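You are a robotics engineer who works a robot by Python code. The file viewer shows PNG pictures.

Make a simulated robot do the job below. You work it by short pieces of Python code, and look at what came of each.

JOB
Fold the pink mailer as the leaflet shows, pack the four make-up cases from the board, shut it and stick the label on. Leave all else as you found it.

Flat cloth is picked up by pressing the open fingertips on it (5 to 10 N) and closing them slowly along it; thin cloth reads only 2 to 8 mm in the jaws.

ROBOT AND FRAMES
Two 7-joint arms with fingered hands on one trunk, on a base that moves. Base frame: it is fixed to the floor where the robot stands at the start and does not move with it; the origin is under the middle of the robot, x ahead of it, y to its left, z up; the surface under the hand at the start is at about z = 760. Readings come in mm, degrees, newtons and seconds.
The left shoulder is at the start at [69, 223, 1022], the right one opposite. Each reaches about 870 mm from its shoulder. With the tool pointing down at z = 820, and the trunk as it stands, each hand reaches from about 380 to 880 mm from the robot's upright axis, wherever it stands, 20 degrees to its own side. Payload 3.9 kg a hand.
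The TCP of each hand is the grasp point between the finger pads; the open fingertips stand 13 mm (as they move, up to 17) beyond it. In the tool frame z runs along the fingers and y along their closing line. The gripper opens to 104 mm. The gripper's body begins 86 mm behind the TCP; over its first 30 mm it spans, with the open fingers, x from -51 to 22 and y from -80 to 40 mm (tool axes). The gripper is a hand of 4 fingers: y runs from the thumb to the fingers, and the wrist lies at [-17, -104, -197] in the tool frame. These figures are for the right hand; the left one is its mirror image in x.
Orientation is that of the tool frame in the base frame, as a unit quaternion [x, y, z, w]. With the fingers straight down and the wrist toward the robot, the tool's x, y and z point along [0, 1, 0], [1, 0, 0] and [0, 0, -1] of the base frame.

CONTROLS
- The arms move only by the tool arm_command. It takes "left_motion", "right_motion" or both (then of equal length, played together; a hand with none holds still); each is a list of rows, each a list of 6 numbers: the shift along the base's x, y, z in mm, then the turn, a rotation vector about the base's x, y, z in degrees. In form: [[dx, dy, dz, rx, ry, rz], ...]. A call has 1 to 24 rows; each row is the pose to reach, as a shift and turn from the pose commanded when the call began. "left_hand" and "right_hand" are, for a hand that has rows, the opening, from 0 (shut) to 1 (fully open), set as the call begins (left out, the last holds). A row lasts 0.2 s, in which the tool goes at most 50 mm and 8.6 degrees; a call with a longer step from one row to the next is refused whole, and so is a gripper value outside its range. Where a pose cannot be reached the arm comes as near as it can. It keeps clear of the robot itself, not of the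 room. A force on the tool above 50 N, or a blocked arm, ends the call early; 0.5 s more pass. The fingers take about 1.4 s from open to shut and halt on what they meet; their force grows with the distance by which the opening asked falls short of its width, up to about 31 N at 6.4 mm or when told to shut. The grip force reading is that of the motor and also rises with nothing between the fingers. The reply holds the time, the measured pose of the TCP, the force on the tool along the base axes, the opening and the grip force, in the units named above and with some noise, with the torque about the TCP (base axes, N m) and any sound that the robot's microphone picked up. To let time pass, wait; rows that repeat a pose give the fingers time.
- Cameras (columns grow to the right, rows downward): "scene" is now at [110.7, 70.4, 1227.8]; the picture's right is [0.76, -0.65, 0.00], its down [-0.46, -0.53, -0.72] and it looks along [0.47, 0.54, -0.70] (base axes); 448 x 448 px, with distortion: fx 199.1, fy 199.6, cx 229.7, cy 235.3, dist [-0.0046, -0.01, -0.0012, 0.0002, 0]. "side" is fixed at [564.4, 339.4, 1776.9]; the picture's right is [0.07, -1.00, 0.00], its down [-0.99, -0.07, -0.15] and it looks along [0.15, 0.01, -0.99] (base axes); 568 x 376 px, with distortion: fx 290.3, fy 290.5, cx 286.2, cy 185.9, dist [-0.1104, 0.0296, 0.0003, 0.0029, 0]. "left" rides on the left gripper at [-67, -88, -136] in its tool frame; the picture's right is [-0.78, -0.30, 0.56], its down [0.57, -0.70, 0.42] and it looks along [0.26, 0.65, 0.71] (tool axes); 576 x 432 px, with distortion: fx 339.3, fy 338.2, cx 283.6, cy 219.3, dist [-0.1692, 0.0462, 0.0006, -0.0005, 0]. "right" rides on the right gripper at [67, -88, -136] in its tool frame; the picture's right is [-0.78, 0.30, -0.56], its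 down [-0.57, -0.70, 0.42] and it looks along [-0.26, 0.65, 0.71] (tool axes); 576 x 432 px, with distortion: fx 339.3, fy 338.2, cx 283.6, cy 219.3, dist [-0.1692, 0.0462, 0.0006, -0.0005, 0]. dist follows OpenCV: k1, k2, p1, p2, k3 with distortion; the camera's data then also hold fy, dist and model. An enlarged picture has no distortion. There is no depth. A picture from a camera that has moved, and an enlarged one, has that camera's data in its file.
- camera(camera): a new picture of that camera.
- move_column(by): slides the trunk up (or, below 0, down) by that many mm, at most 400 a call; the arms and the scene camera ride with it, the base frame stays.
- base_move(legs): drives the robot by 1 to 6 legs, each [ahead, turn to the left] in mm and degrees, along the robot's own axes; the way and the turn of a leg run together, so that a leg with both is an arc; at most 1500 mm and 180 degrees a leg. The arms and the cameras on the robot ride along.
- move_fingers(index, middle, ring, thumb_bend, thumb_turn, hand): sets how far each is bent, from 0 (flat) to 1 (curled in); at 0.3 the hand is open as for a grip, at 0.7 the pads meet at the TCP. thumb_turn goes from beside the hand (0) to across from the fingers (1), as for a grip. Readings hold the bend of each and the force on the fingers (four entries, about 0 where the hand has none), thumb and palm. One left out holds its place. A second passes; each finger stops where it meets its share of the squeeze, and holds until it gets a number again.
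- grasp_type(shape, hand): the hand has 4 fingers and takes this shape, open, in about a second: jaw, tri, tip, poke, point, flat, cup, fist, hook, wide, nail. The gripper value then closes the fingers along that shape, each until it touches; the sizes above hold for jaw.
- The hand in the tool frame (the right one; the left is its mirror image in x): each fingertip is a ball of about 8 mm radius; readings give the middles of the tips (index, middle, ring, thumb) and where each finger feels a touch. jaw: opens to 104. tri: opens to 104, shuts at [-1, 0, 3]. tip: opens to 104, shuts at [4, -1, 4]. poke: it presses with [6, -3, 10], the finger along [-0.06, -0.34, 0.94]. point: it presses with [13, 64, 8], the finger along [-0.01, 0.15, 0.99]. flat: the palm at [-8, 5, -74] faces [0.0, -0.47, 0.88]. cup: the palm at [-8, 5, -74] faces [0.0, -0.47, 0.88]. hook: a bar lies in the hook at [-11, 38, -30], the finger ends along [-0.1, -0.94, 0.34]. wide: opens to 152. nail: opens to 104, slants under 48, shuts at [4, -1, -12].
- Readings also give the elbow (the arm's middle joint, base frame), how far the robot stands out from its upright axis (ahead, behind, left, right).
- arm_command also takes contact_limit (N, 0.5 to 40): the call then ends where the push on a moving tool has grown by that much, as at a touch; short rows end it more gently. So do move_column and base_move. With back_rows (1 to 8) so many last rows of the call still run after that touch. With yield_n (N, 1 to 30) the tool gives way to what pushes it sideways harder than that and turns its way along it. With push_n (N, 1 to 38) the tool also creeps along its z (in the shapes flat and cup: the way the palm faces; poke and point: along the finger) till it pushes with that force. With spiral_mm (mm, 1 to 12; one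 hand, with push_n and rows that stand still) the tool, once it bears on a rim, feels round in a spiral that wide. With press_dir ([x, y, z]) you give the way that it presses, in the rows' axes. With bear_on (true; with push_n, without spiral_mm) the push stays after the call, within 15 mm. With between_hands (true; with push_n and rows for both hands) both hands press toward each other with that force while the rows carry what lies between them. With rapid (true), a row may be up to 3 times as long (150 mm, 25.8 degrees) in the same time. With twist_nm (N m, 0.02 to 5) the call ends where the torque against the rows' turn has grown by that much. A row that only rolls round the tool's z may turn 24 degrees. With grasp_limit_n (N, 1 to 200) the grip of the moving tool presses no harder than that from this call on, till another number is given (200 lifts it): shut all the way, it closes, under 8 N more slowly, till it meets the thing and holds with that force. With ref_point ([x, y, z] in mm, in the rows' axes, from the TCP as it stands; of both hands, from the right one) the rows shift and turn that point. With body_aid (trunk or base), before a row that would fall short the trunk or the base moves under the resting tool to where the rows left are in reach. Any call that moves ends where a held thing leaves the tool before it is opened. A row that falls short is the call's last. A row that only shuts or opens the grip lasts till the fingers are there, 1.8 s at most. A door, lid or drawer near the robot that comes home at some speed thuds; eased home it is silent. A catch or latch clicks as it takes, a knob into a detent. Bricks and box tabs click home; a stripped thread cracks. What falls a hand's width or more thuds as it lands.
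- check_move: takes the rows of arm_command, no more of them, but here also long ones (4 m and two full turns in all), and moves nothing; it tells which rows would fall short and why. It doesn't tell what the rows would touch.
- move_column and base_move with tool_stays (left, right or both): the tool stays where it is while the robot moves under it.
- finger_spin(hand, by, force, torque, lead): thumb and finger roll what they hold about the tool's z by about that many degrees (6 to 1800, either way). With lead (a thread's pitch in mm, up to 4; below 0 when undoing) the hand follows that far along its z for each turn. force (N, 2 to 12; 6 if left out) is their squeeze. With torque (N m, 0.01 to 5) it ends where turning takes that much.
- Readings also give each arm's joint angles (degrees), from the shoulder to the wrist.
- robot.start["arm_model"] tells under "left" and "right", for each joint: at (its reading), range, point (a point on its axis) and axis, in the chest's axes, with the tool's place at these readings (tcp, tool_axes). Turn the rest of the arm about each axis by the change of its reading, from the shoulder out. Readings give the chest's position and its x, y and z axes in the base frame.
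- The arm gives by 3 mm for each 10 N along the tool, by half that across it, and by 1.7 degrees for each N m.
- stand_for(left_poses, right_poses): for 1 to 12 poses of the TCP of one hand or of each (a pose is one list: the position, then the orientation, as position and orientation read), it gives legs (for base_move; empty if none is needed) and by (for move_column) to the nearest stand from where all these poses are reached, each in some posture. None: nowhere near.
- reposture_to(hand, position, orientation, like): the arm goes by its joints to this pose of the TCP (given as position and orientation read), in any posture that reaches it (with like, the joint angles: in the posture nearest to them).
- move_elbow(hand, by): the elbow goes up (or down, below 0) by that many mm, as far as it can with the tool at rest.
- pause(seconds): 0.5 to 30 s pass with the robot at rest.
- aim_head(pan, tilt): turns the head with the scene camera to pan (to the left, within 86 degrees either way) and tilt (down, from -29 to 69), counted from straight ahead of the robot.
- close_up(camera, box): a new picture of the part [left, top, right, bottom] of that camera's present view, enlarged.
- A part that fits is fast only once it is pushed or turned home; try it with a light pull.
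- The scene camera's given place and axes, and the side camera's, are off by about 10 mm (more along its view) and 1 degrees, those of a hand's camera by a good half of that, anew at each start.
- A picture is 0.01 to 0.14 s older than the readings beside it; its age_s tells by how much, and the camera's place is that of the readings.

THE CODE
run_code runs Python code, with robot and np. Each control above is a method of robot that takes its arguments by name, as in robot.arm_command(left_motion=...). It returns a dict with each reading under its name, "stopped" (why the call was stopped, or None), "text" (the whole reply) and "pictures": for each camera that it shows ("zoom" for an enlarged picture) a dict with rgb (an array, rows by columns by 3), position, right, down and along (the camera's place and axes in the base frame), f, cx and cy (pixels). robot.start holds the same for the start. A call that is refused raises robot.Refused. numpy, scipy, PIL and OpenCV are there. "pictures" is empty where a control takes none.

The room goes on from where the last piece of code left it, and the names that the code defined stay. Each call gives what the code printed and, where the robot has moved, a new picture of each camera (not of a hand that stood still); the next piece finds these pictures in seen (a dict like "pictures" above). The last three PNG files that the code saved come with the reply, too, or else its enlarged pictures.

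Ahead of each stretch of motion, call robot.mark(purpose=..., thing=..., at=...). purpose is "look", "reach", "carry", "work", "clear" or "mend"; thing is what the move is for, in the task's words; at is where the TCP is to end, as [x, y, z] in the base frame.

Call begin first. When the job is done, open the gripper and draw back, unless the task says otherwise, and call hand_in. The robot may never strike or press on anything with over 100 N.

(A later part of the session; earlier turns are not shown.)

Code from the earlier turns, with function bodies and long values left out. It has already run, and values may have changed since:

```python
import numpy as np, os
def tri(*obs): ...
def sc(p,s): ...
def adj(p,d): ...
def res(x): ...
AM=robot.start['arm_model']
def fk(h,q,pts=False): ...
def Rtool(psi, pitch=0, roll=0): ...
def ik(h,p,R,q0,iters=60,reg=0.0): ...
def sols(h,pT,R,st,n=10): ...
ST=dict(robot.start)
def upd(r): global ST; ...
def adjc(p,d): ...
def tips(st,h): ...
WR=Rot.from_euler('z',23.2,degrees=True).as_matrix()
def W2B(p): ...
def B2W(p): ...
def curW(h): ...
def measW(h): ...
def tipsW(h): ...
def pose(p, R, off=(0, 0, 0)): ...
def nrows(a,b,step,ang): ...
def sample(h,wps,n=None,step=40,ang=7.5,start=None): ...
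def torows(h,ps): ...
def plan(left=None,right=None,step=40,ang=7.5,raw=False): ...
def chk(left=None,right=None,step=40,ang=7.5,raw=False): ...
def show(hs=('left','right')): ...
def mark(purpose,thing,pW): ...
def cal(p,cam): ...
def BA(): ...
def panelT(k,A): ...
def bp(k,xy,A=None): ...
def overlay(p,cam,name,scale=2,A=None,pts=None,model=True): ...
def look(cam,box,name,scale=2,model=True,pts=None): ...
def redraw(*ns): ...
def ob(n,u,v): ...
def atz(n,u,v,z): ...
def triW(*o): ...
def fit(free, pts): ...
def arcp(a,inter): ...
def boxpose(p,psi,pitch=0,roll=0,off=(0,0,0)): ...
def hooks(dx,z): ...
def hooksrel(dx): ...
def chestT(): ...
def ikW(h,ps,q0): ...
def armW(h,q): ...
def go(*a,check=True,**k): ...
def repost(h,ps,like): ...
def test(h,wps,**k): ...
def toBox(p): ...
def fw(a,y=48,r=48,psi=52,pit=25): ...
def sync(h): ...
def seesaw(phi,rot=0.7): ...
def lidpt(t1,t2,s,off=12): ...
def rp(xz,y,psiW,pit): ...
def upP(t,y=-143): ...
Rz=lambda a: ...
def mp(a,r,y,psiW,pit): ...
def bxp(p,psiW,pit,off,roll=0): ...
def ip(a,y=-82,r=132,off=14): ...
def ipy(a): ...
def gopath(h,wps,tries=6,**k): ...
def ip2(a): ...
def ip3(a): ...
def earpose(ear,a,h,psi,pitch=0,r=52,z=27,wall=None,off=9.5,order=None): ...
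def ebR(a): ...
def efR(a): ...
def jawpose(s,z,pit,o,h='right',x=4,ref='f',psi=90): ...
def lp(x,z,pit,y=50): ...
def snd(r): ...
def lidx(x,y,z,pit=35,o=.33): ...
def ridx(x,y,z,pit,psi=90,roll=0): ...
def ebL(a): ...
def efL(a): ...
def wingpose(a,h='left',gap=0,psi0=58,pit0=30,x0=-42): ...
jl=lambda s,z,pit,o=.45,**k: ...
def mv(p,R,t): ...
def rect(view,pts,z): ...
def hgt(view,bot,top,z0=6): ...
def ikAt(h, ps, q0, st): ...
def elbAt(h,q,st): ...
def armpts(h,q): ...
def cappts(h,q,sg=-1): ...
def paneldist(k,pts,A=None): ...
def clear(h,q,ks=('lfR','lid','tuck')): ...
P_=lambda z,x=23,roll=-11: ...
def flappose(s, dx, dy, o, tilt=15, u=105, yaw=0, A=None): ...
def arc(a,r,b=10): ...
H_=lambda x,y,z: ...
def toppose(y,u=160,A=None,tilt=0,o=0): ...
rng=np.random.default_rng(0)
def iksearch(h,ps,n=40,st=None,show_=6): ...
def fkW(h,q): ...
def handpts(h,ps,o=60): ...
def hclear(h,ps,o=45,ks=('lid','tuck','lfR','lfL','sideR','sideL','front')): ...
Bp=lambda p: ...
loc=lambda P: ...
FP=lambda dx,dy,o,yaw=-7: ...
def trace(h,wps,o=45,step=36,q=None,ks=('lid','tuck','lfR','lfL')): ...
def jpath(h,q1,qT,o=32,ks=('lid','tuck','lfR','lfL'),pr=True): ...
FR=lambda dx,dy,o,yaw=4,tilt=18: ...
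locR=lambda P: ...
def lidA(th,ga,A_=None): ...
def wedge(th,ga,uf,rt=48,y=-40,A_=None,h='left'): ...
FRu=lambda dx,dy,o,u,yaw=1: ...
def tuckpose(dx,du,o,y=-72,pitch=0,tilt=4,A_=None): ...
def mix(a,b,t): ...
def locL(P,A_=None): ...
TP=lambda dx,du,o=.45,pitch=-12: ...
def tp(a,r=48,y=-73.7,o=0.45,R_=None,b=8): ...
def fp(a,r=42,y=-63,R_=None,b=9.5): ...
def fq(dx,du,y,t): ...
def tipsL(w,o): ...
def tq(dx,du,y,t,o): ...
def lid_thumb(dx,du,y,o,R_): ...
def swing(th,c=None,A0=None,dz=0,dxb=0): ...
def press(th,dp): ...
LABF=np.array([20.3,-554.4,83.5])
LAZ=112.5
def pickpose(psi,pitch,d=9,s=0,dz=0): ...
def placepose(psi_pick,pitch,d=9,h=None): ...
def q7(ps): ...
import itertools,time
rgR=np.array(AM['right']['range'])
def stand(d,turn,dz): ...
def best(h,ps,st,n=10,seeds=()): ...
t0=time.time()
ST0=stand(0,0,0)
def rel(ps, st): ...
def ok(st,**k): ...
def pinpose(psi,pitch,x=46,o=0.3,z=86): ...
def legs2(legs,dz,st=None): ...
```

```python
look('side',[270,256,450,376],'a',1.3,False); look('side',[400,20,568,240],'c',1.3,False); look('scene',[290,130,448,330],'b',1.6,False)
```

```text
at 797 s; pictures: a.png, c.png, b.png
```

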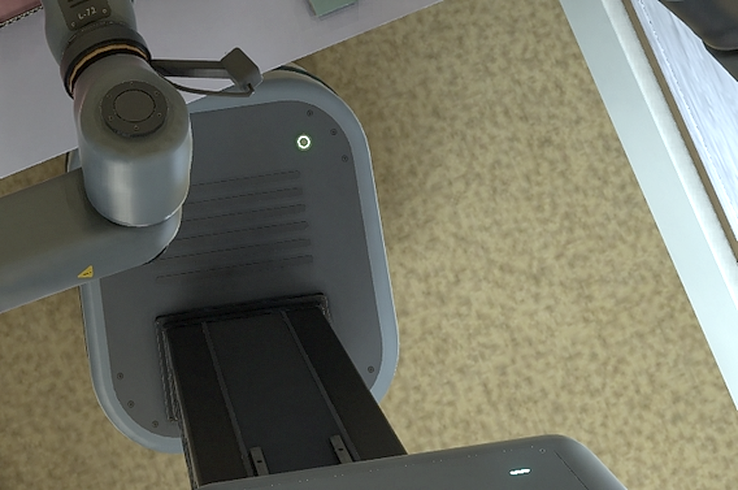

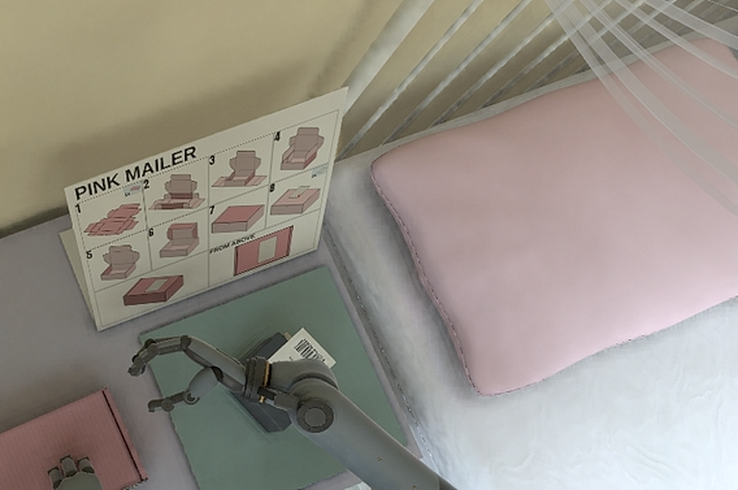

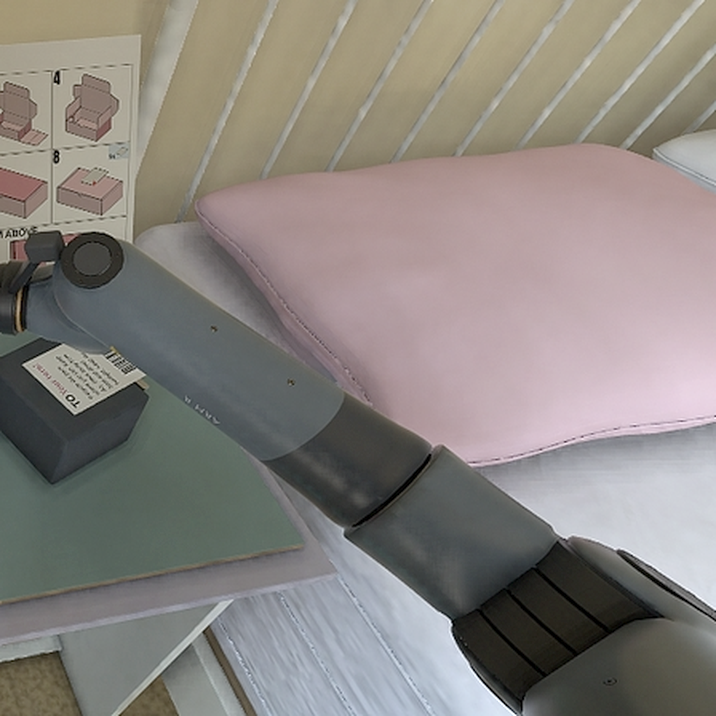

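```python
print('pillow far-left corner',triW(('c',372,166),('b',196,205)))
for z in (-60,-40,-20,0,20): print(z,atz('c',478,392,z).round(),atz('c',430,290,z).round(),atz('c',560,365,z).round())
print('seam pt', triW(('c',562,362),('b',600,438)))
for z in (350,400,450): print('chest',z,atz('a',555,436,z).round(),atz('a',200,488,z).round())
print('column foot',atz('a',328,298,-560).round(),atz('a',158,320,-560).round(),'base front',atz('a',270,68,-600).round())
print('bed edge',atz('c',420,450,-80).round(),atz('c',360,310,-80).round())
```

```text
pillow far-left corner (array([ 281.3, -777.1,   52.4]), array([0.5, 0.5]))
-60 [-155. -861.  -60.] [  51. -857.  -60.] [ -161. -1026.   -60.]
-40 [-152. -847.  -40.] [  50. -844.  -40.] [ -158. -1010.   -40.]
-20 [-150. -834.  -20.] [  49. -830.  -20.] [-155. -993.  -20.]
0 [-147. -820.    0.] [  48. -817.    0.] [-152. -976.    0.]
20 [-144. -807.   20.] [  47. -803.   20.] [-149. -960.   20.]
seam pt (array([-150.3, -945.9,   63.4]), array([16.1, 16.1]))
chest 350 [-399. -290.  350.] [-355.  -88.  350.]
chest 400 [-369. -278.  400.] [-329.  -91.  400.]
chest 450 [-340. -266.  450.] [-303.  -94.  450.]
column foot [-661. -280. -560.] [-607.  -47. -560.] base front [-353. -320. -600.]
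bed edge [-219. -728.  -80.] [  61. -728.  -80.]
at 797 s; pictures: none, as the robot has not moved
```

```python
def pick2(psi,sg=8,d=9,s=0,dz=0):
    u=Rz(LAZ)@np.array([1,0,0.]); v=Rz(LAZ)@np.array([0,1,0.])
    return pose(LABF+u*d+v*s+[0,0,dz],Rtool(psi+180,-(90-sg)),(-1,0,3))
def place2(psi_pick,sg=27,d=9):
    sl=np.radians(sg-3); L=113-d
    return boxpose((56.5-L*np.cos(sl),-20,75+L*np.sin(sl)),psi_pick-LAZ+180,-(90-sg),0,(-1,0,3))
print(pick2(100)[1].round(2), pick2(100)[0]+pick2(100)[1]@np.array([-17,-104,-197]))
for d,turn,dz in ((130,0,0),(130,15,0),(170,10,0),(130,0,-100)):
    st=stand(d,turn,dz); print('stand',d,turn,dz,np.round(st))
    for psi in (95,108):
        print('  pick',psi,ok(st,right=[pick2(psi),pick2(psi,8,-24)]),best('right',pick2(psi,8,-10),st,12)[:3]); print('  place',ok(st,right=[place2(psi)]),best('right',place2(psi),st,12)[:3])
```

```text
[[ 1.   0.  -0.2]
 [ 0.2 -0.1  1. ]
 [ 0.  -1.  -0.1]] [  33.  -729.7  214.3]
stand 130 0 0 [-429. -200.  -12.  393.]
  pick 95 ([[75.0, 0.0]], 0.0) [(39, [58, 71, -91, 65, -31, 76, -126], [-282, -701, 367]), (24, [33, 60, -41, 59, -65, 91, -115], [-306, -686, 281]), (19, [26, 55, -20, 81, 104, -96, 89], [-319, -676, 254])]
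  place ([], 100.0) [(25, [115, 2, -100, 116, 74, -71, -36], [-118, -352, 497]), (5, [165, -12, -108, 115, 110, -28, -38], [-284, -218, 602]), (2, [8, -19, -76, 99, -25, -113, -110], [-343, -320, 133])]
  pick 108 ([[0.0, -45.0], [106.1, 0.0], [0.0, 45.0]], 0.0) [(25, [57, 62, -84, 51, -41, 90, -133], [-248, -680, 341]), (25, [57, 62, -84, 51, -41, 90, -133], [-248, -680, 341]), (24, [55, 62, -80, 51, -44, 91, -132], [-250, -680, 336])]
  place ([], 100.0) [(28, [110, 5, -95, 101, -106, 70, 114], [-109, -375, 482]), (17, [152, -6, -114, 101, -67, 32, 111], [-229, -258, 599]), (6, [0, -17, -75, 105, -29, -108, -127], [-376, -324, 125])]
stand 130 15 0 [-427. -183.    3.  393.]
  pick 95 ([], -100.0) [(34, [9, 84, -38, 69, -42, 81, -124], [-287, -684, 348]), (32, [7, 82, -34, 69, -45, 83, -123], [-290, -683, 339]), (32, [6, 81, -33, 69, -46, 83, -123], [-290, -683, 338])]
  place ([], 100.0) [(4, [65, 18, -86, 127, 44, -111, -46], [-64, -397, 282]), (2, [-18, -21, -54, 125, 129, 106, 36], [-410, -277, 138]), (1, [-16, -22, -66, 108, -50, -106, -124], [-403, -271, 140])]
  pick 108 ([[0.0, -45.0], [106.1, 0.0], [0.0, 45.0]], 0.0) [(24, [20, 80, -32, 78, 127, -91, 68], [-254, -676, 345]), (20, [14, 75, -21, 79, 121, -95, 71], [-263, -673, 321]), (18, [16, 73, -32, 58, -59, 97, -130], [-255, -667, 309])]
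  place ([], 0.0) [(27, [90, 23, -88, 116, -119, 88, 118], [-36, -382, 411]), (8, [-11, -14, -67, 116, -41, -107, -132], [-389, -308, 121]), (2, [-3, -8, -50, 129, 150, 113, 36], [-345, -342, 109])]
stand 170 10 0 [-387. -194.   -2.  393.]
  pick 95 ([], 0.0) [(27, [1, 72, -18, 74, -61, 88, -116], [-304, -693, 297]), (25, [-2, 69, -2, 95, 113, -90, 86], [-316, -690, 286]), (24, [24, 92, -48, 93, 140, -72, 72], [-272, -707, 399])]
  place ([], 100.0) [(17, [138, 3, -107, 127, 86, -53, -19], [-116, -265, 585]), (16, [85, 9, -83, 107, -120, 99, 128], [-23, -363, 370]), (2, [-9, -17, -76, 108, -42, -113, -114], [-351, -308, 126])]
  pick 108 ([], -100.0) [(31, [30, 85, -49, 87, 133, -84, 67], [-245, -700, 373]), (29, [30, 83, -61, 70, -44, 86, -132], [-243, -699, 359]), (14, [8, 65, -8, 88, 109, -101, 78], [-277, -680, 272])]
  place ([], 100.0) [(23, [89, 13, -86, 114, -120, 92, 120], [-18, -377, 394]), (8, [-24, -15, -63, 129, 134, 103, 26], [-410, -311, 135]), (6, [-31, -17, -64, 129, 129, 98, 23], [-435, -295, 151])]
stand 130 0 -100 [-429. -200.  -12.  293.]
  pick 95 ([[75.0, 0.0]], 0.0) [(34, [69, 81, -95, 74, -30, 81, -119], [-301, -710, 324]), (30, [55, 79, -73, 72, -40, 85, -114], [-310, -713, 289]), (29, [52, 78, -67, 71, -42, 86, -112], [-312, -713, 280])]
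  place ([], 200.0) [(24, [107, 10, -83, 120, 77, -91, -45], [-105, -401, 380]), (14, [156, 6, -110, 100, -54, 47, 105], [-243, -300, 544]), (5, [85, 2, -65, 100, -123, 110, 107], [-101, -398, 269])]
  pick 108 ([[75.0, 0.0]], 0.0) [(20, [63, 71, -80, 61, -42, 95, -124], [-268, -697, 287]), (20, [63, 71, -79, 61, -42, 95, -124], [-268, -697, 286]), (10, [95, 68, -137, 66, -10, 85, -140], [-235, -672, 373])]
  place ([[0.0, -90.0], [-75.0, 0.0], [0.0, 90.0]], 0.0) [(17, [153, 11, -108, 106, -62, 43, 99], [-235, -325, 550]), (2, [73, 5, -74, 124, 50, -113, -69], [-113, -426, 212]), (2, [168, 6, -118, 109, -38, 30, 84], [-298, -285, 566])]
at 797 s; pictures: scene, side
```

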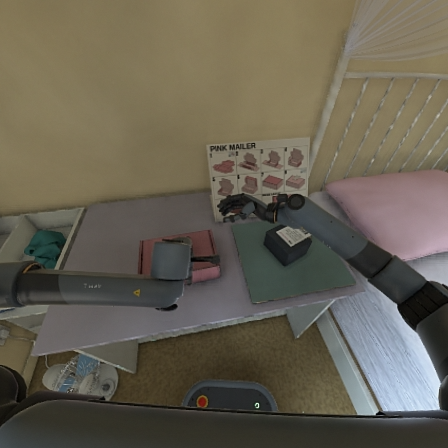

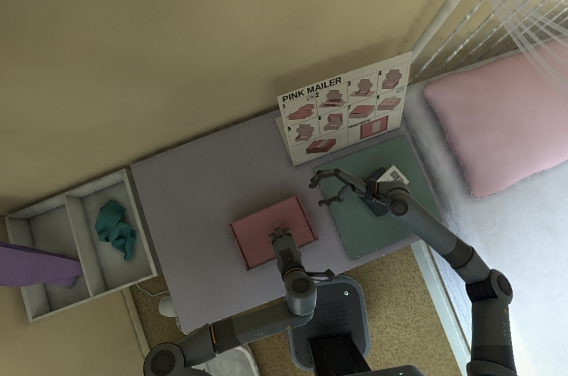

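```python
seedsR=[[20,80,-32,78,127,-91,68],[20,0,-60,90,130,90,40],[57,62,-84,51,-41,90,-133],[0,-10,-70,100,-30,-100,-125],[90,20,-88,100,70,-80,-45],[90,20,-88,100,-110,80,120]]
for d,turn,dz in ((0,0,0),(0,20,0),(-60,20,0),(0,20,120),(0,35,120),(60,25,150),(-60,25,100),(150,10,200)):
    st=stand(d,turn,dz); print('stand',d,turn,dz,np.round(st),ok(st,right=[place2(105)]))
    for s in best('right',place2(105),st,6,seedsR)[:5]: print('    ',s)
    print('   pin',best('left',pinpose(-70,15),st,3,[[58,60,-79,86,135,-30,-70],[58,60,-79,86,-45,30,110]])[:3])
```

```text
stand 0 0 0 [-556. -172.  -12.  393.] ([], -200.0)
     (37, [94, 14, -97, 107, 59, -74, -68], [-224, -418, 416])
     (35, [87, 12, -82, 87, -120, 79, 89], [-225, -418, 385])
     (35, [94, 12, -89, 86, -113, 73, 92], [-223, -407, 420])
     (35, [92, 12, -87, 87, -115, 75, 91], [-223, -411, 409])
     (29, [78, 11, -74, 88, -129, 86, 84], [-232, -426, 342])
   pin [(48, [24, 75, -45, 96, -58, 33, 117], [-287, 269, 320]), (44, [41, 82, -69, 100, -36, 23, 103], [-269, 268, 372]), (28, [73, 86, -95, 116, 129, -13, -47], [-244, 249, 445])]
stand 0 20 0 [-556. -172.    8.  393.] ([], -100.0)
     (39, [92, 36, -92, 104, -114, 76, 105], [-149, -399, 439])
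     (34, [112, 30, -113, 103, -100, 58, 111], [-170, -346, 525])
     (31, [81, 37, -82, 105, -121, 84, 101], [-150, -416, 392])
     (20, [89, 39, -100, 124, 56, -78, -56], [-149, -414, 427])
     (8, [10, -13, -43, 107, -26, -107, -131], [-404, -289, 123])
   pin [(62, [62, 52, -80, 80, -46, 32, 110], [-295, 253, 334]), (50, [34, 29, -28, 76, -97, 62, 122], [-338, 190, 198]), (37, [80, 54, -92, 98, 127, -21, -45], [-275, 245, 410])]
stand -60 20 0 [-616. -170.    8.  393.] ([], 0.0)
     (43, [90, 37, -92, 95, -113, 72, 95], [-209, -403, 434])
     (42, [89, 37, -91, 95, -114, 73, 95], [-208, -405, 429])
     (29, [88, 39, -99, 115, 58, -74, -65], [-210, -417, 424])
     (14, [47, 26, -62, 110, 28, -101, -91], [-272, -419, 227])
     (13, [47, 26, -62, 110, 28, -102, -92], [-272, -419, 225])
   pin [(60, [65, 41, -79, 62, -42, 39, 104], [-324, 212, 323]), (45, [70, 45, -77, 81, 119, -34, -47], [-319, 219, 357]), (35, [76, 45, -84, 80, 129, -31, -52], [-312, 214, 380])]
stand 0 20 120 [-556. -172.    8.  513.] ([], 0.0)
     (39, [83, 27, -101, 94, -125, 67, 110], [-149, -369, 494])
     (33, [80, 29, -111, 111, 43, -70, -51], [-151, -386, 482])
     (27, [47, 28, -83, 107, 24, -88, -75], [-217, -434, 343])
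     (21, [26, 17, -65, 103, 5, -94, -95], [-303, -414, 265])
     (21, [25, 16, -64, 103, 3, -94, -97], [-310, -411, 260])
   pin [(62, [50, 39, -78, 65, -42, 31, 93], [-302, 216, 378]), (52, [35, 29, -45, 61, -80, 47, 104], [-338, 183, 314]), (48, [59, 43, -80, 84, 116, -24, -54], [-284, 224, 421])]
stand 0 35 120 [-556. -172.   23.  513.] ([], 0.0)
     (37, [81, 44, -105, 106, -127, 68, 121], [-98, -343, 513])
     (22, [-3, 4, -39, 109, -22, -93, -118], [-398, -350, 222])
     (22, [77, 47, -115, 122, 38, -72, -42], [-101, -367, 496])
     (22, [63, 49, -102, 122, 33, -80, -51], [-116, -400, 444])
     (22, [77, 47, -115, 122, 38, -72, -42], [-101, -366, 497])
   pin [(39, [67, 18, -82, 61, 125, -34, -66], [-315, 174, 411]), (37, [58, 14, -81, 41, -41, 41, 88], [-332, 158, 369]), (15, [40, -8, -6, 38, -124, 66, 91], [-363, 78, 308])]
stand 60 25 150 [-496. -172.   13.  543.] ([], 0.0)
     (34, [80, 26, -106, 101, -130, 71, 124], [-75, -336, 511])
     (29, [57, 33, -101, 115, 26, -85, -53], [-111, -411, 413])
     (27, [77, 29, -117, 117, 37, -74, -38], [-77, -358, 496])
     (25, [-5, 2, -52, 103, -27, -89, -114], [-390, -363, 253])
     (24, [85, 26, -123, 117, 40, -69, -33], [-74, -333, 525])
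   pin [(61, [47, 38, -80, 70, -46, 27, 92], [-287, 230, 390]), (39, [64, 40, -94, 88, 125, -14, -59], [-241, 232, 464]), (6, [14, -17, -1, 83, 34, -81, -74], [-369, -6, 280])]
stand -60 25 100 [-615. -173.   13.  493.] ([], 0.0)
     (43, [82, 36, -99, 91, -121, 65, 103], [-190, -375, 488])
     (36, [63, 39, -91, 108, 38, -78, -68], [-213, -422, 405])
     (35, [80, 38, -108, 109, 46, -68, -57], [-192, -392, 477])
     (26, [42, 32, -70, 105, 23, -89, -85], [-268, -428, 314])
     (18, [10, -5, -36, 95, -20, -91, -126], [-436, -313, 215])
   pin [(36, [67, 25, -78, 56, 128, -37, -68], [-324, 161, 403]), (35, [59, 20, -78, 37, -38, 44, 88], [-339, 146, 362]), (32, [54, 16, -59, 34, -60, 49, 92], [-347, 133, 342])]
stand 150 10 200 [-407. -192.   -2.  593.] ([], 0.0)
     (28, [68, 5, -118, 103, 32, -79, -41], [-74, -375, 468])
     (26, [11, 6, -83, 94, -15, -89, -91], [-285, -420, 308])
     (24, [76, 1, -122, 104, 37, -74, -35], [-64, -350, 499])
     (23, [-4, 0, -73, 91, -29, -83, -104], [-358, -387, 304])
     (22, [78, -1, -110, 88, -133, 72, 126], [-65, -331, 511])
   pin [(52, [15, 59, -65, 92, -44, 16, 78], [-241, 254, 431]), (41, [28, 64, -84, 103, 17, 4, 27], [-205, 262, 466]), (39, [28, 64, -84, 105, 27, 3, 17], [-203, 262, 469])]
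at 797 s; pictures: scene, side
```

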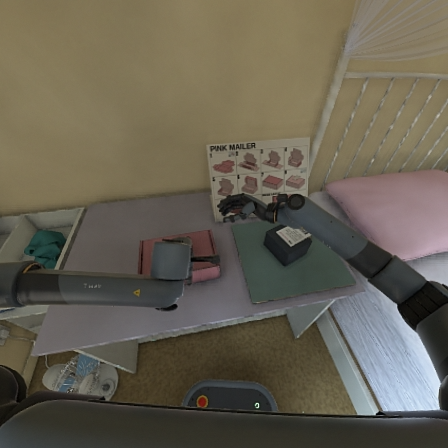

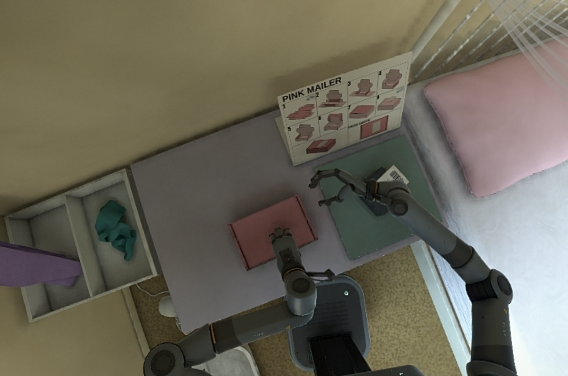

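```python
STP=stand(165,8,0); print(np.round(STP))
PSI=109
pre=pick2(PSI,8,-26,0,115); preN=rel(pre,STP); print(preN[0].round())
cR=curW('right'); wR=[mix(cR,preN,0.5),preN]; wR[0]=(wR[0][0]+[0,0,25],wR[0][1])
q=np.array(ST['right_joint angles'])
for w in plan(right=wR,step=60,ang=15)['right']:
    q,e=ikW('right',w,q); print(w[0].round(),round(e,1),q.round(),armpts('right',q)[0][[3,5]].round().tolist())
print(test('right',wR))
cL=curW('left')
stb=(np.array([0,15,175.]),Rz(-45)@Rtool(0,12))
wL=[(cL[0]+[0,0,28],cL[1]),(cL[0]+[15,20,65],mix(cL,stb,0.15)[1]),stb]
q=np.array(ST['left_joint angles'])
for w in plan(left=wL,step=50,ang=12)['left']:
    q,e=ikW('left',w,q); print(w[0].round(),round(e,1),q.round(),armpts('left',q)[0][[3,5]].round().tolist())
print(test('left',wL))
```

```text
[-393. -196.   -4.  393.]
[-190. -613.  200.]
[  16. -301.  181.] 0.2 [ 42.  52. -45.  99. 116. -34.  36.] [[-387.0, -634.0, 278.0], [-63.0, -503.0, 234.0]]
[ -14. -345.  191.] 0.2 [ 41.  62. -45. 104. 119. -38.  46.] [[-414.0, -662.0, 312.0], [-87.0, -544.0, 262.0]]
[ -43. -389.  200.] 0.1 [ 41.  71. -44. 107. 124. -45.  54.] [[-441.0, -680.0, 343.0], [-107.0, -584.0, 289.0]]
[ -72. -433.  210.] 0.1 [ 41.  79. -42. 107. 130. -54.  59.] [[-464.0, -691.0, 372.0], [-124.0, -625.0, 313.0]]
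[-101. -478.  208.] 0.1 [ 40.  84. -42. 104. 134. -63.  63.] [[-482.0, -695.0, 392.0], [-139.0, -666.0, 323.0]]
[-131. -523.  205.] 0.1 [ 40.  88. -43. 100. 137. -73.  67.] [[-493.0, -696.0, 406.0], [-151.0, -708.0, 329.0]]
[-161. -568.  203.] 0.1 [ 41.  90. -45.  95. 138. -84.  71.] [[-499.0, -697.0, 414.0], [-162.0, -750.0, 332.0]]
[-190. -613.  200.] 0.1 [ 41.  90. -47.  88. 138. -95.  74.] [[-499.0, -697.0, 416.0], [-172.0, -793.0, 331.0]]
every row is in reach
[ -63. -117.  129.] 0.1 [ 50.  76. -74. 143.  25. -81. 100.] [[-238.0, 242.0, 367.0], [-177.0, -99.0, 320.0]]
[-47. -89. 152.] 0.1 [ 19.  73. -39. 143.  25. -76.  74.] [[-302.0, 272.0, 310.0], [-162.0, -48.0, 339.0]]
[-31. -54. 160.] 0.0 [  4.  83. -23. 142.  34. -56.  60.] [[-344.0, 300.0, 349.0], [-143.0, 12.0, 341.0]]
[-16. -20. 167.] 0.0 [-10.  96.  -9. 137.  48. -32.  46.] [[-367.0, 309.0, 419.0], [-119.0, 71.0, 343.0]]
[  0.  15. 175.] 0.0 [-31. 104.  15. 129.  86. -20.   7.] [[-373.0, 303.0, 462.0], [-89.0, 128.0, 346.0]]
every row is in reach
at 797 s; pictures: scene, side
```

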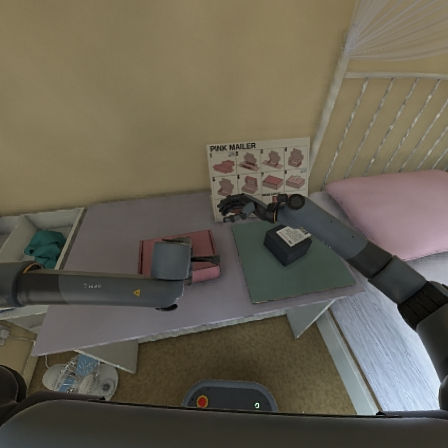

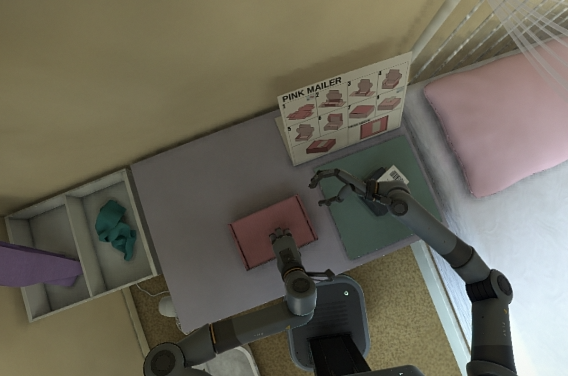

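```python
P=[[0,-780,330],[60,-800,400],[60,-840,330],[-300,-720,420],[60,-800,470]]
look('scene',None,'b',2,False,P); look('side',None,'a',1.6,False,P)
```

```text
at 797 s; pictures: b.png, a.png
```

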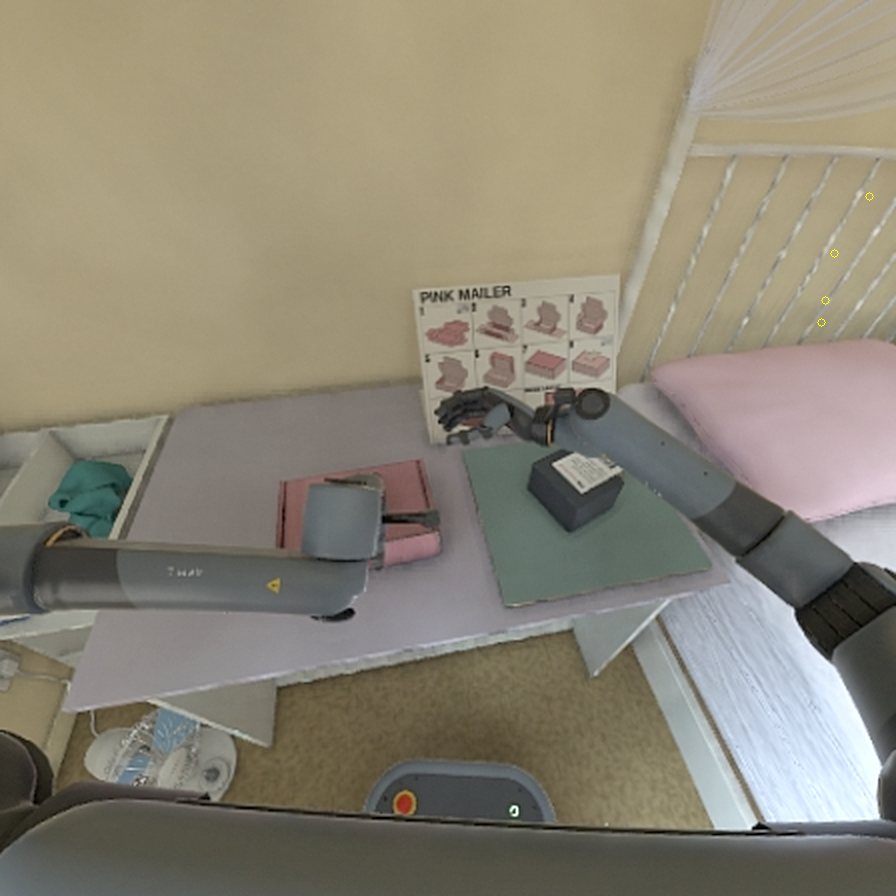

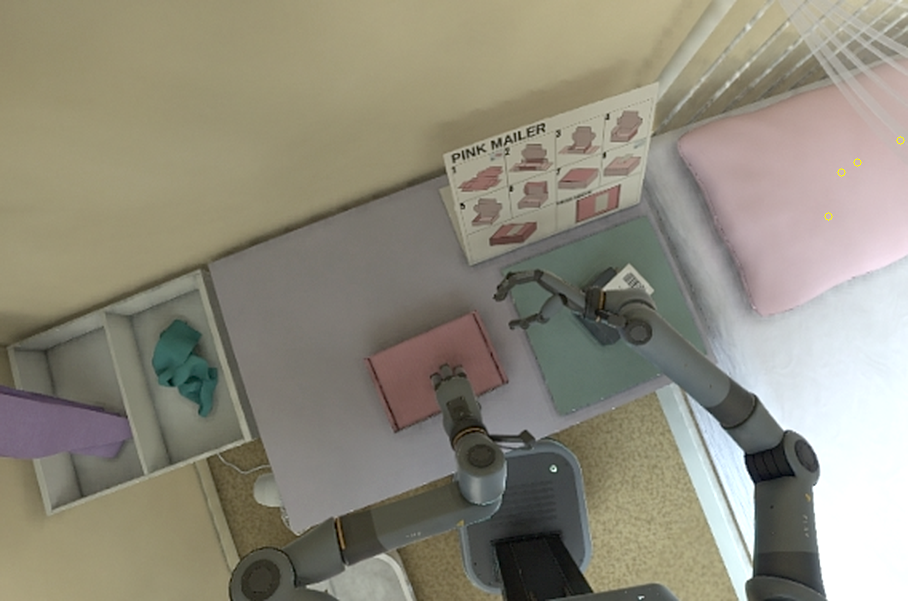

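```python
mark('clear','lid of the pink mailer',wL[0][0])
dR=plan(right=wR,step=24,ang=5)['right']; print(len(dR))
r=go(left=[(cL[0]+[0,0,z],cL[1]) for z in (4,9,15,22,30,36)],right=dR[:6],raw=True)
look('left',None,'c',2,False); look('scene',[100,160,260,320],'b',2,False)
```

```text
19
left W [ -68.8 -127.   118.6] cmd [ -69.9 -127.2  119. ] F [ 0.4 -0.7 -0.8] w 77.9 ff [0.1, 0.0, 0.0, 0.0, 0.0, 0.0] q [ 50.  71. -76. 142.  24. -87. 104.] elb [-226.   227.4  352.7]
   tipsW [[-39.6, -133.1, 115.5], [-37.6, -113.4, 116.8], [-44.9, -94.2, 119.0], [-131.7, -126.6, 116.1]] bend [0.54, 0.51, 0.56, 0.35, 1.0]
right W [ -29.3 -369.   194.6] cmd [ -29.3 -369.   195.9] F [0.1 1.2 0.1] w 39.4 ff [0.1, 0.0, 0.0, 0.0, 0.0, 0.1] q [ 41.  67. -44. 106. 121. -42.  51.] elb [-429.1 -673.3  329.8]
   tipsW [[-1.2, -361.3, 187.8], [-10.7, -366.8, 172.1], [-18.5, -377.7, 153.6], [-55.5, -366.6, 207.0]] bend [0.55, 0.55, 0.55, 0.55, 1.0]
at 799 s; pictures: scene, right, left, side, c.png, b.png
```

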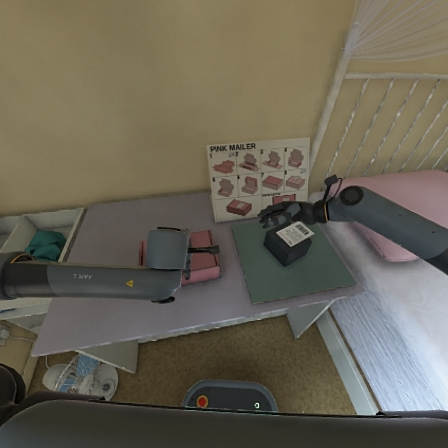

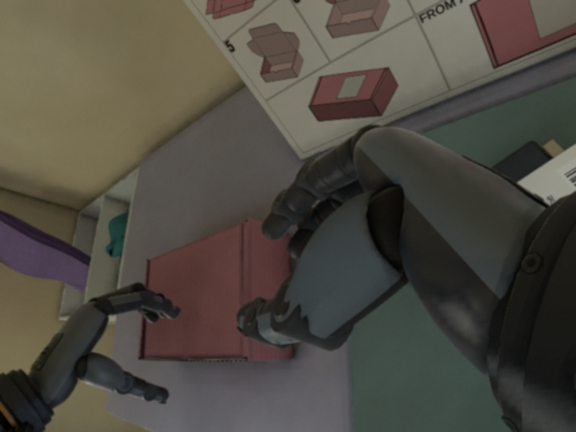

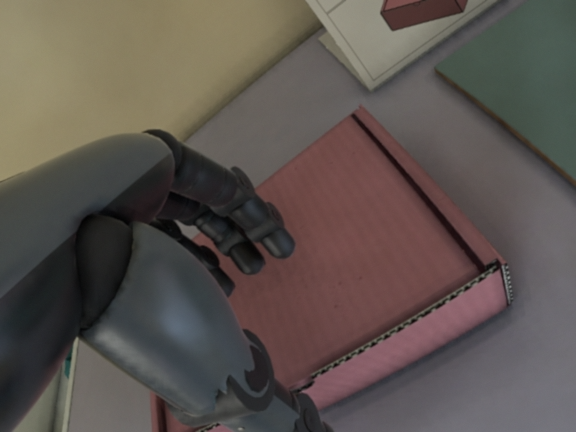

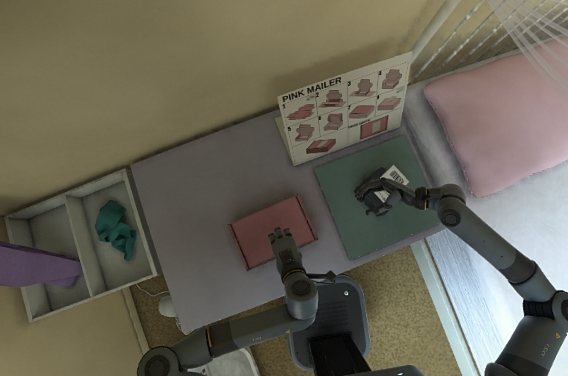

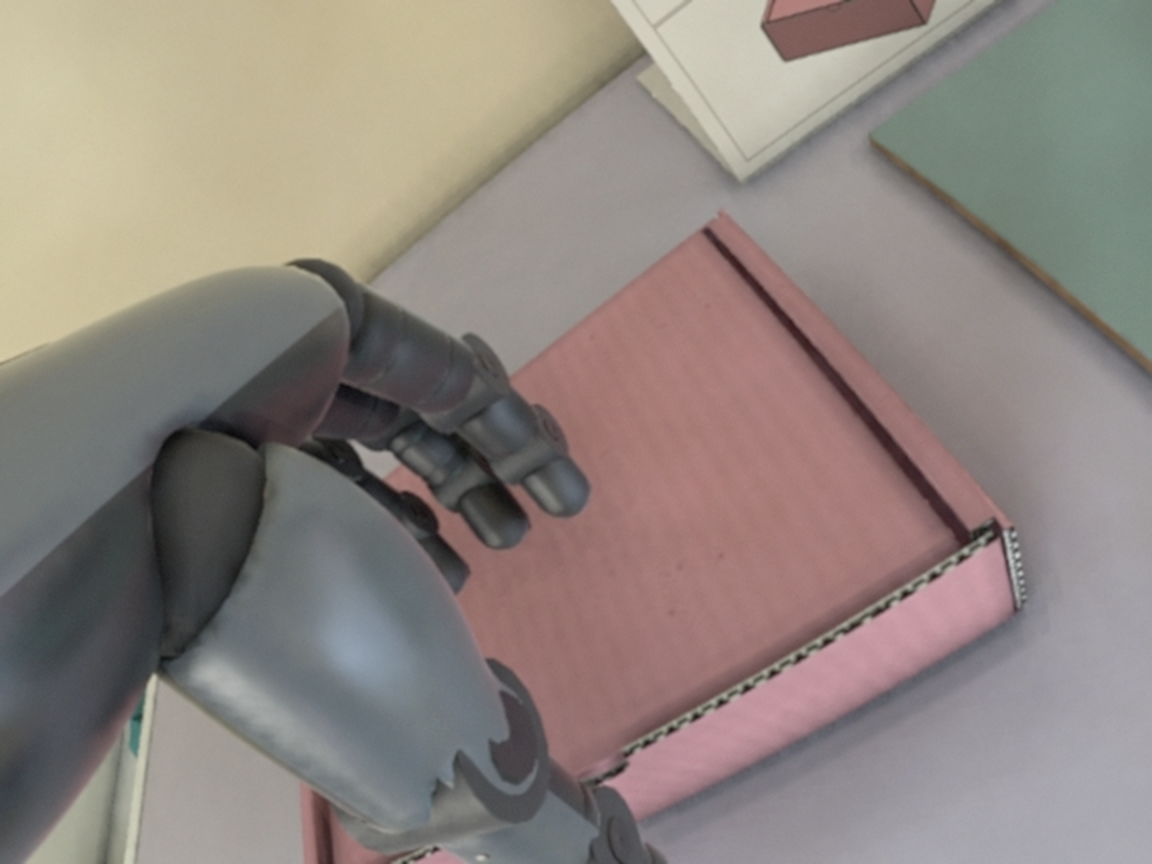

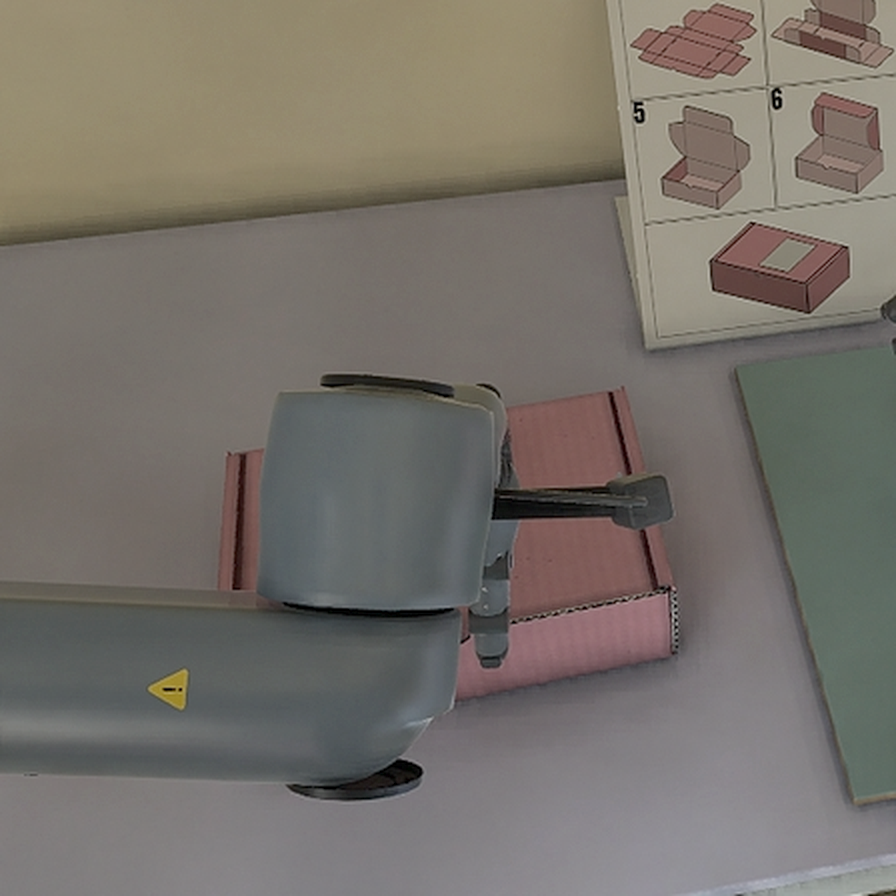

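```python
cL=curW('left'); stb=(np.array([25,-10,170.]),Rz(-35)@Rtool(0,5))
mark('reach','label',preN[0])
r=go(left=[(cL[0]+[25,15,25],mix(cL,stb,0.15)[1]),stb],right=dR[6:],step=30,ang=6)
print(r['stopped'])
look('side',[200,130,440,290],'a',1.6,False); look('scene',[205,135,320,230],'b',2,False)
```

```text
left W [ 24.9  -9.7 170.3] cmd [ 25. -10. 170.] F [-0.7 -0.1  0.3] w 77.9 ff [0.0, 0.1, 0.0, 0.0, 0.1, 0.1] q [ 52. 103. -69. 131.  62. -29.  39.] elb [-323.5  291.5  466.4]
   tipsW [[44.0, -32.8, 168.6], [57.7, -18.6, 170.2], [64.0, 1.0, 172.2], [-23.8, 29.9, 164.8]] bend [0.54, 0.51, 0.56, 0.35, 1.0]
right W [-190.8 -614.1  201.5] cmd [-190.2 -612.8  200.1] F [0.2 0.3 1.1] w 39.4 ff [0.0, 0.0, 0.1, 0.0, 0.0, 0.0] q [ 39.  90. -44.  88. 137. -95.  75.] elb [-500.2 -696.2  414.1]
   tipsW [[-182.6, -611.9, 172.8], [-201.4, -615.5, 174.2], [-222.3, -624.6, 173.7], [-192.3, -606.7, 229.6]] bend [0.55, 0.55, 0.55, 0.55, 1.0]
None
at 801 s; pictures: scene, right, left, side, a.png, b.png
```

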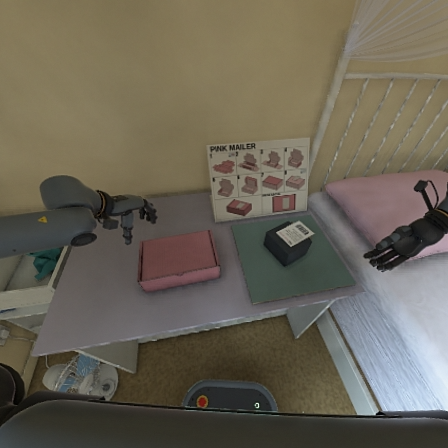

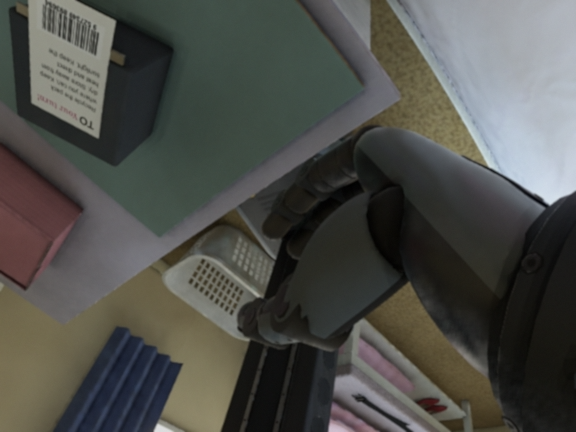

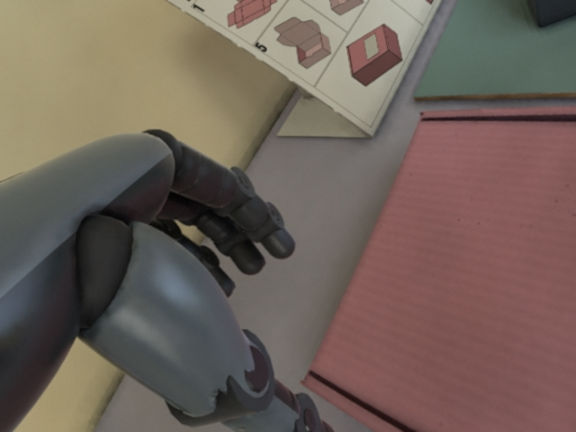

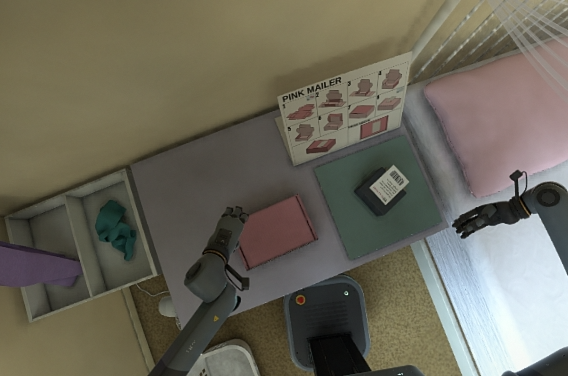

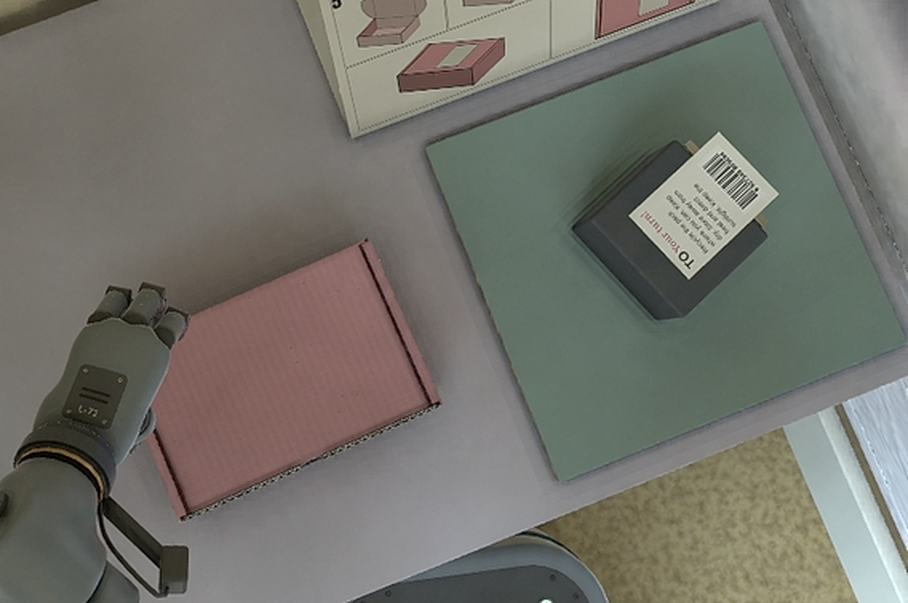

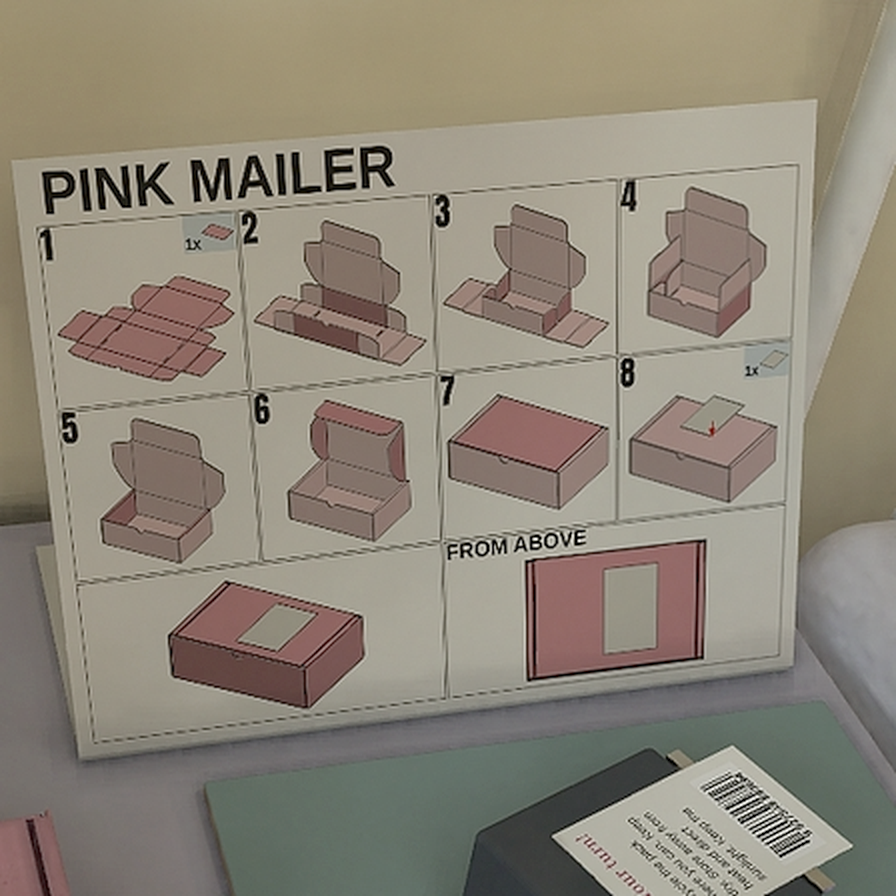

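```python
mark('reach','label',pre[0])
r=upd(robot.base_move(legs=[[165,8]])); print(r['stopped'],r['robot x, y, heading']); sync('left'); sync('right'); show()
c,Rc=chestT(); print(B2W(c))
look('right',None,'d',2,False); look('side',[330,140,450,230],'a',1.6,False); look('scene',None,'b',2,False)
```

```text
None [239.8, 127.5, 18.9]
left W [159.1  45.7 171. ] cmd [159.1  45.7 171. ] F [-0.8  0.  -0.9] w 77.9 ff [0.1, 0.1, 0.1, 0.0, 0.0, 0.0] q [ 51. 103. -69. 131.  62. -29.  39.] elb [-223.8  291.9  465.4]
   tipsW [[181.1, 25.5, 169.3], [192.8, 41.4, 170.9], [196.4, 61.7, 173.0], [105.4, 78.2, 165.4]] bend [0.54, 0.51, 0.56, 0.35, 1.0]
right W [  27.  -580.8  200.6] cmd [  27.  -580.8  200.6] F [-0.1  0.2 -0.1] w 39.4 ff [0.1, 0.0, 0.1, 0.0, 0.0, 0.0] q [ 39.  90. -44.  88. 137. -96.  75.] elb [-261.8 -709.1  412.1]
   tipsW [[34.9, -577.5, 171.9], [16.8, -583.6, 173.3], [-2.6, -595.6, 172.7], [24.4, -573.7, 228.7]] bend [0.55, 0.55, 0.55, 0.55, 1.0]
[-395.  -196.6  396.4]
at 803 s; pictures: scene, right, left, side, d.png, a.png, b.png
```

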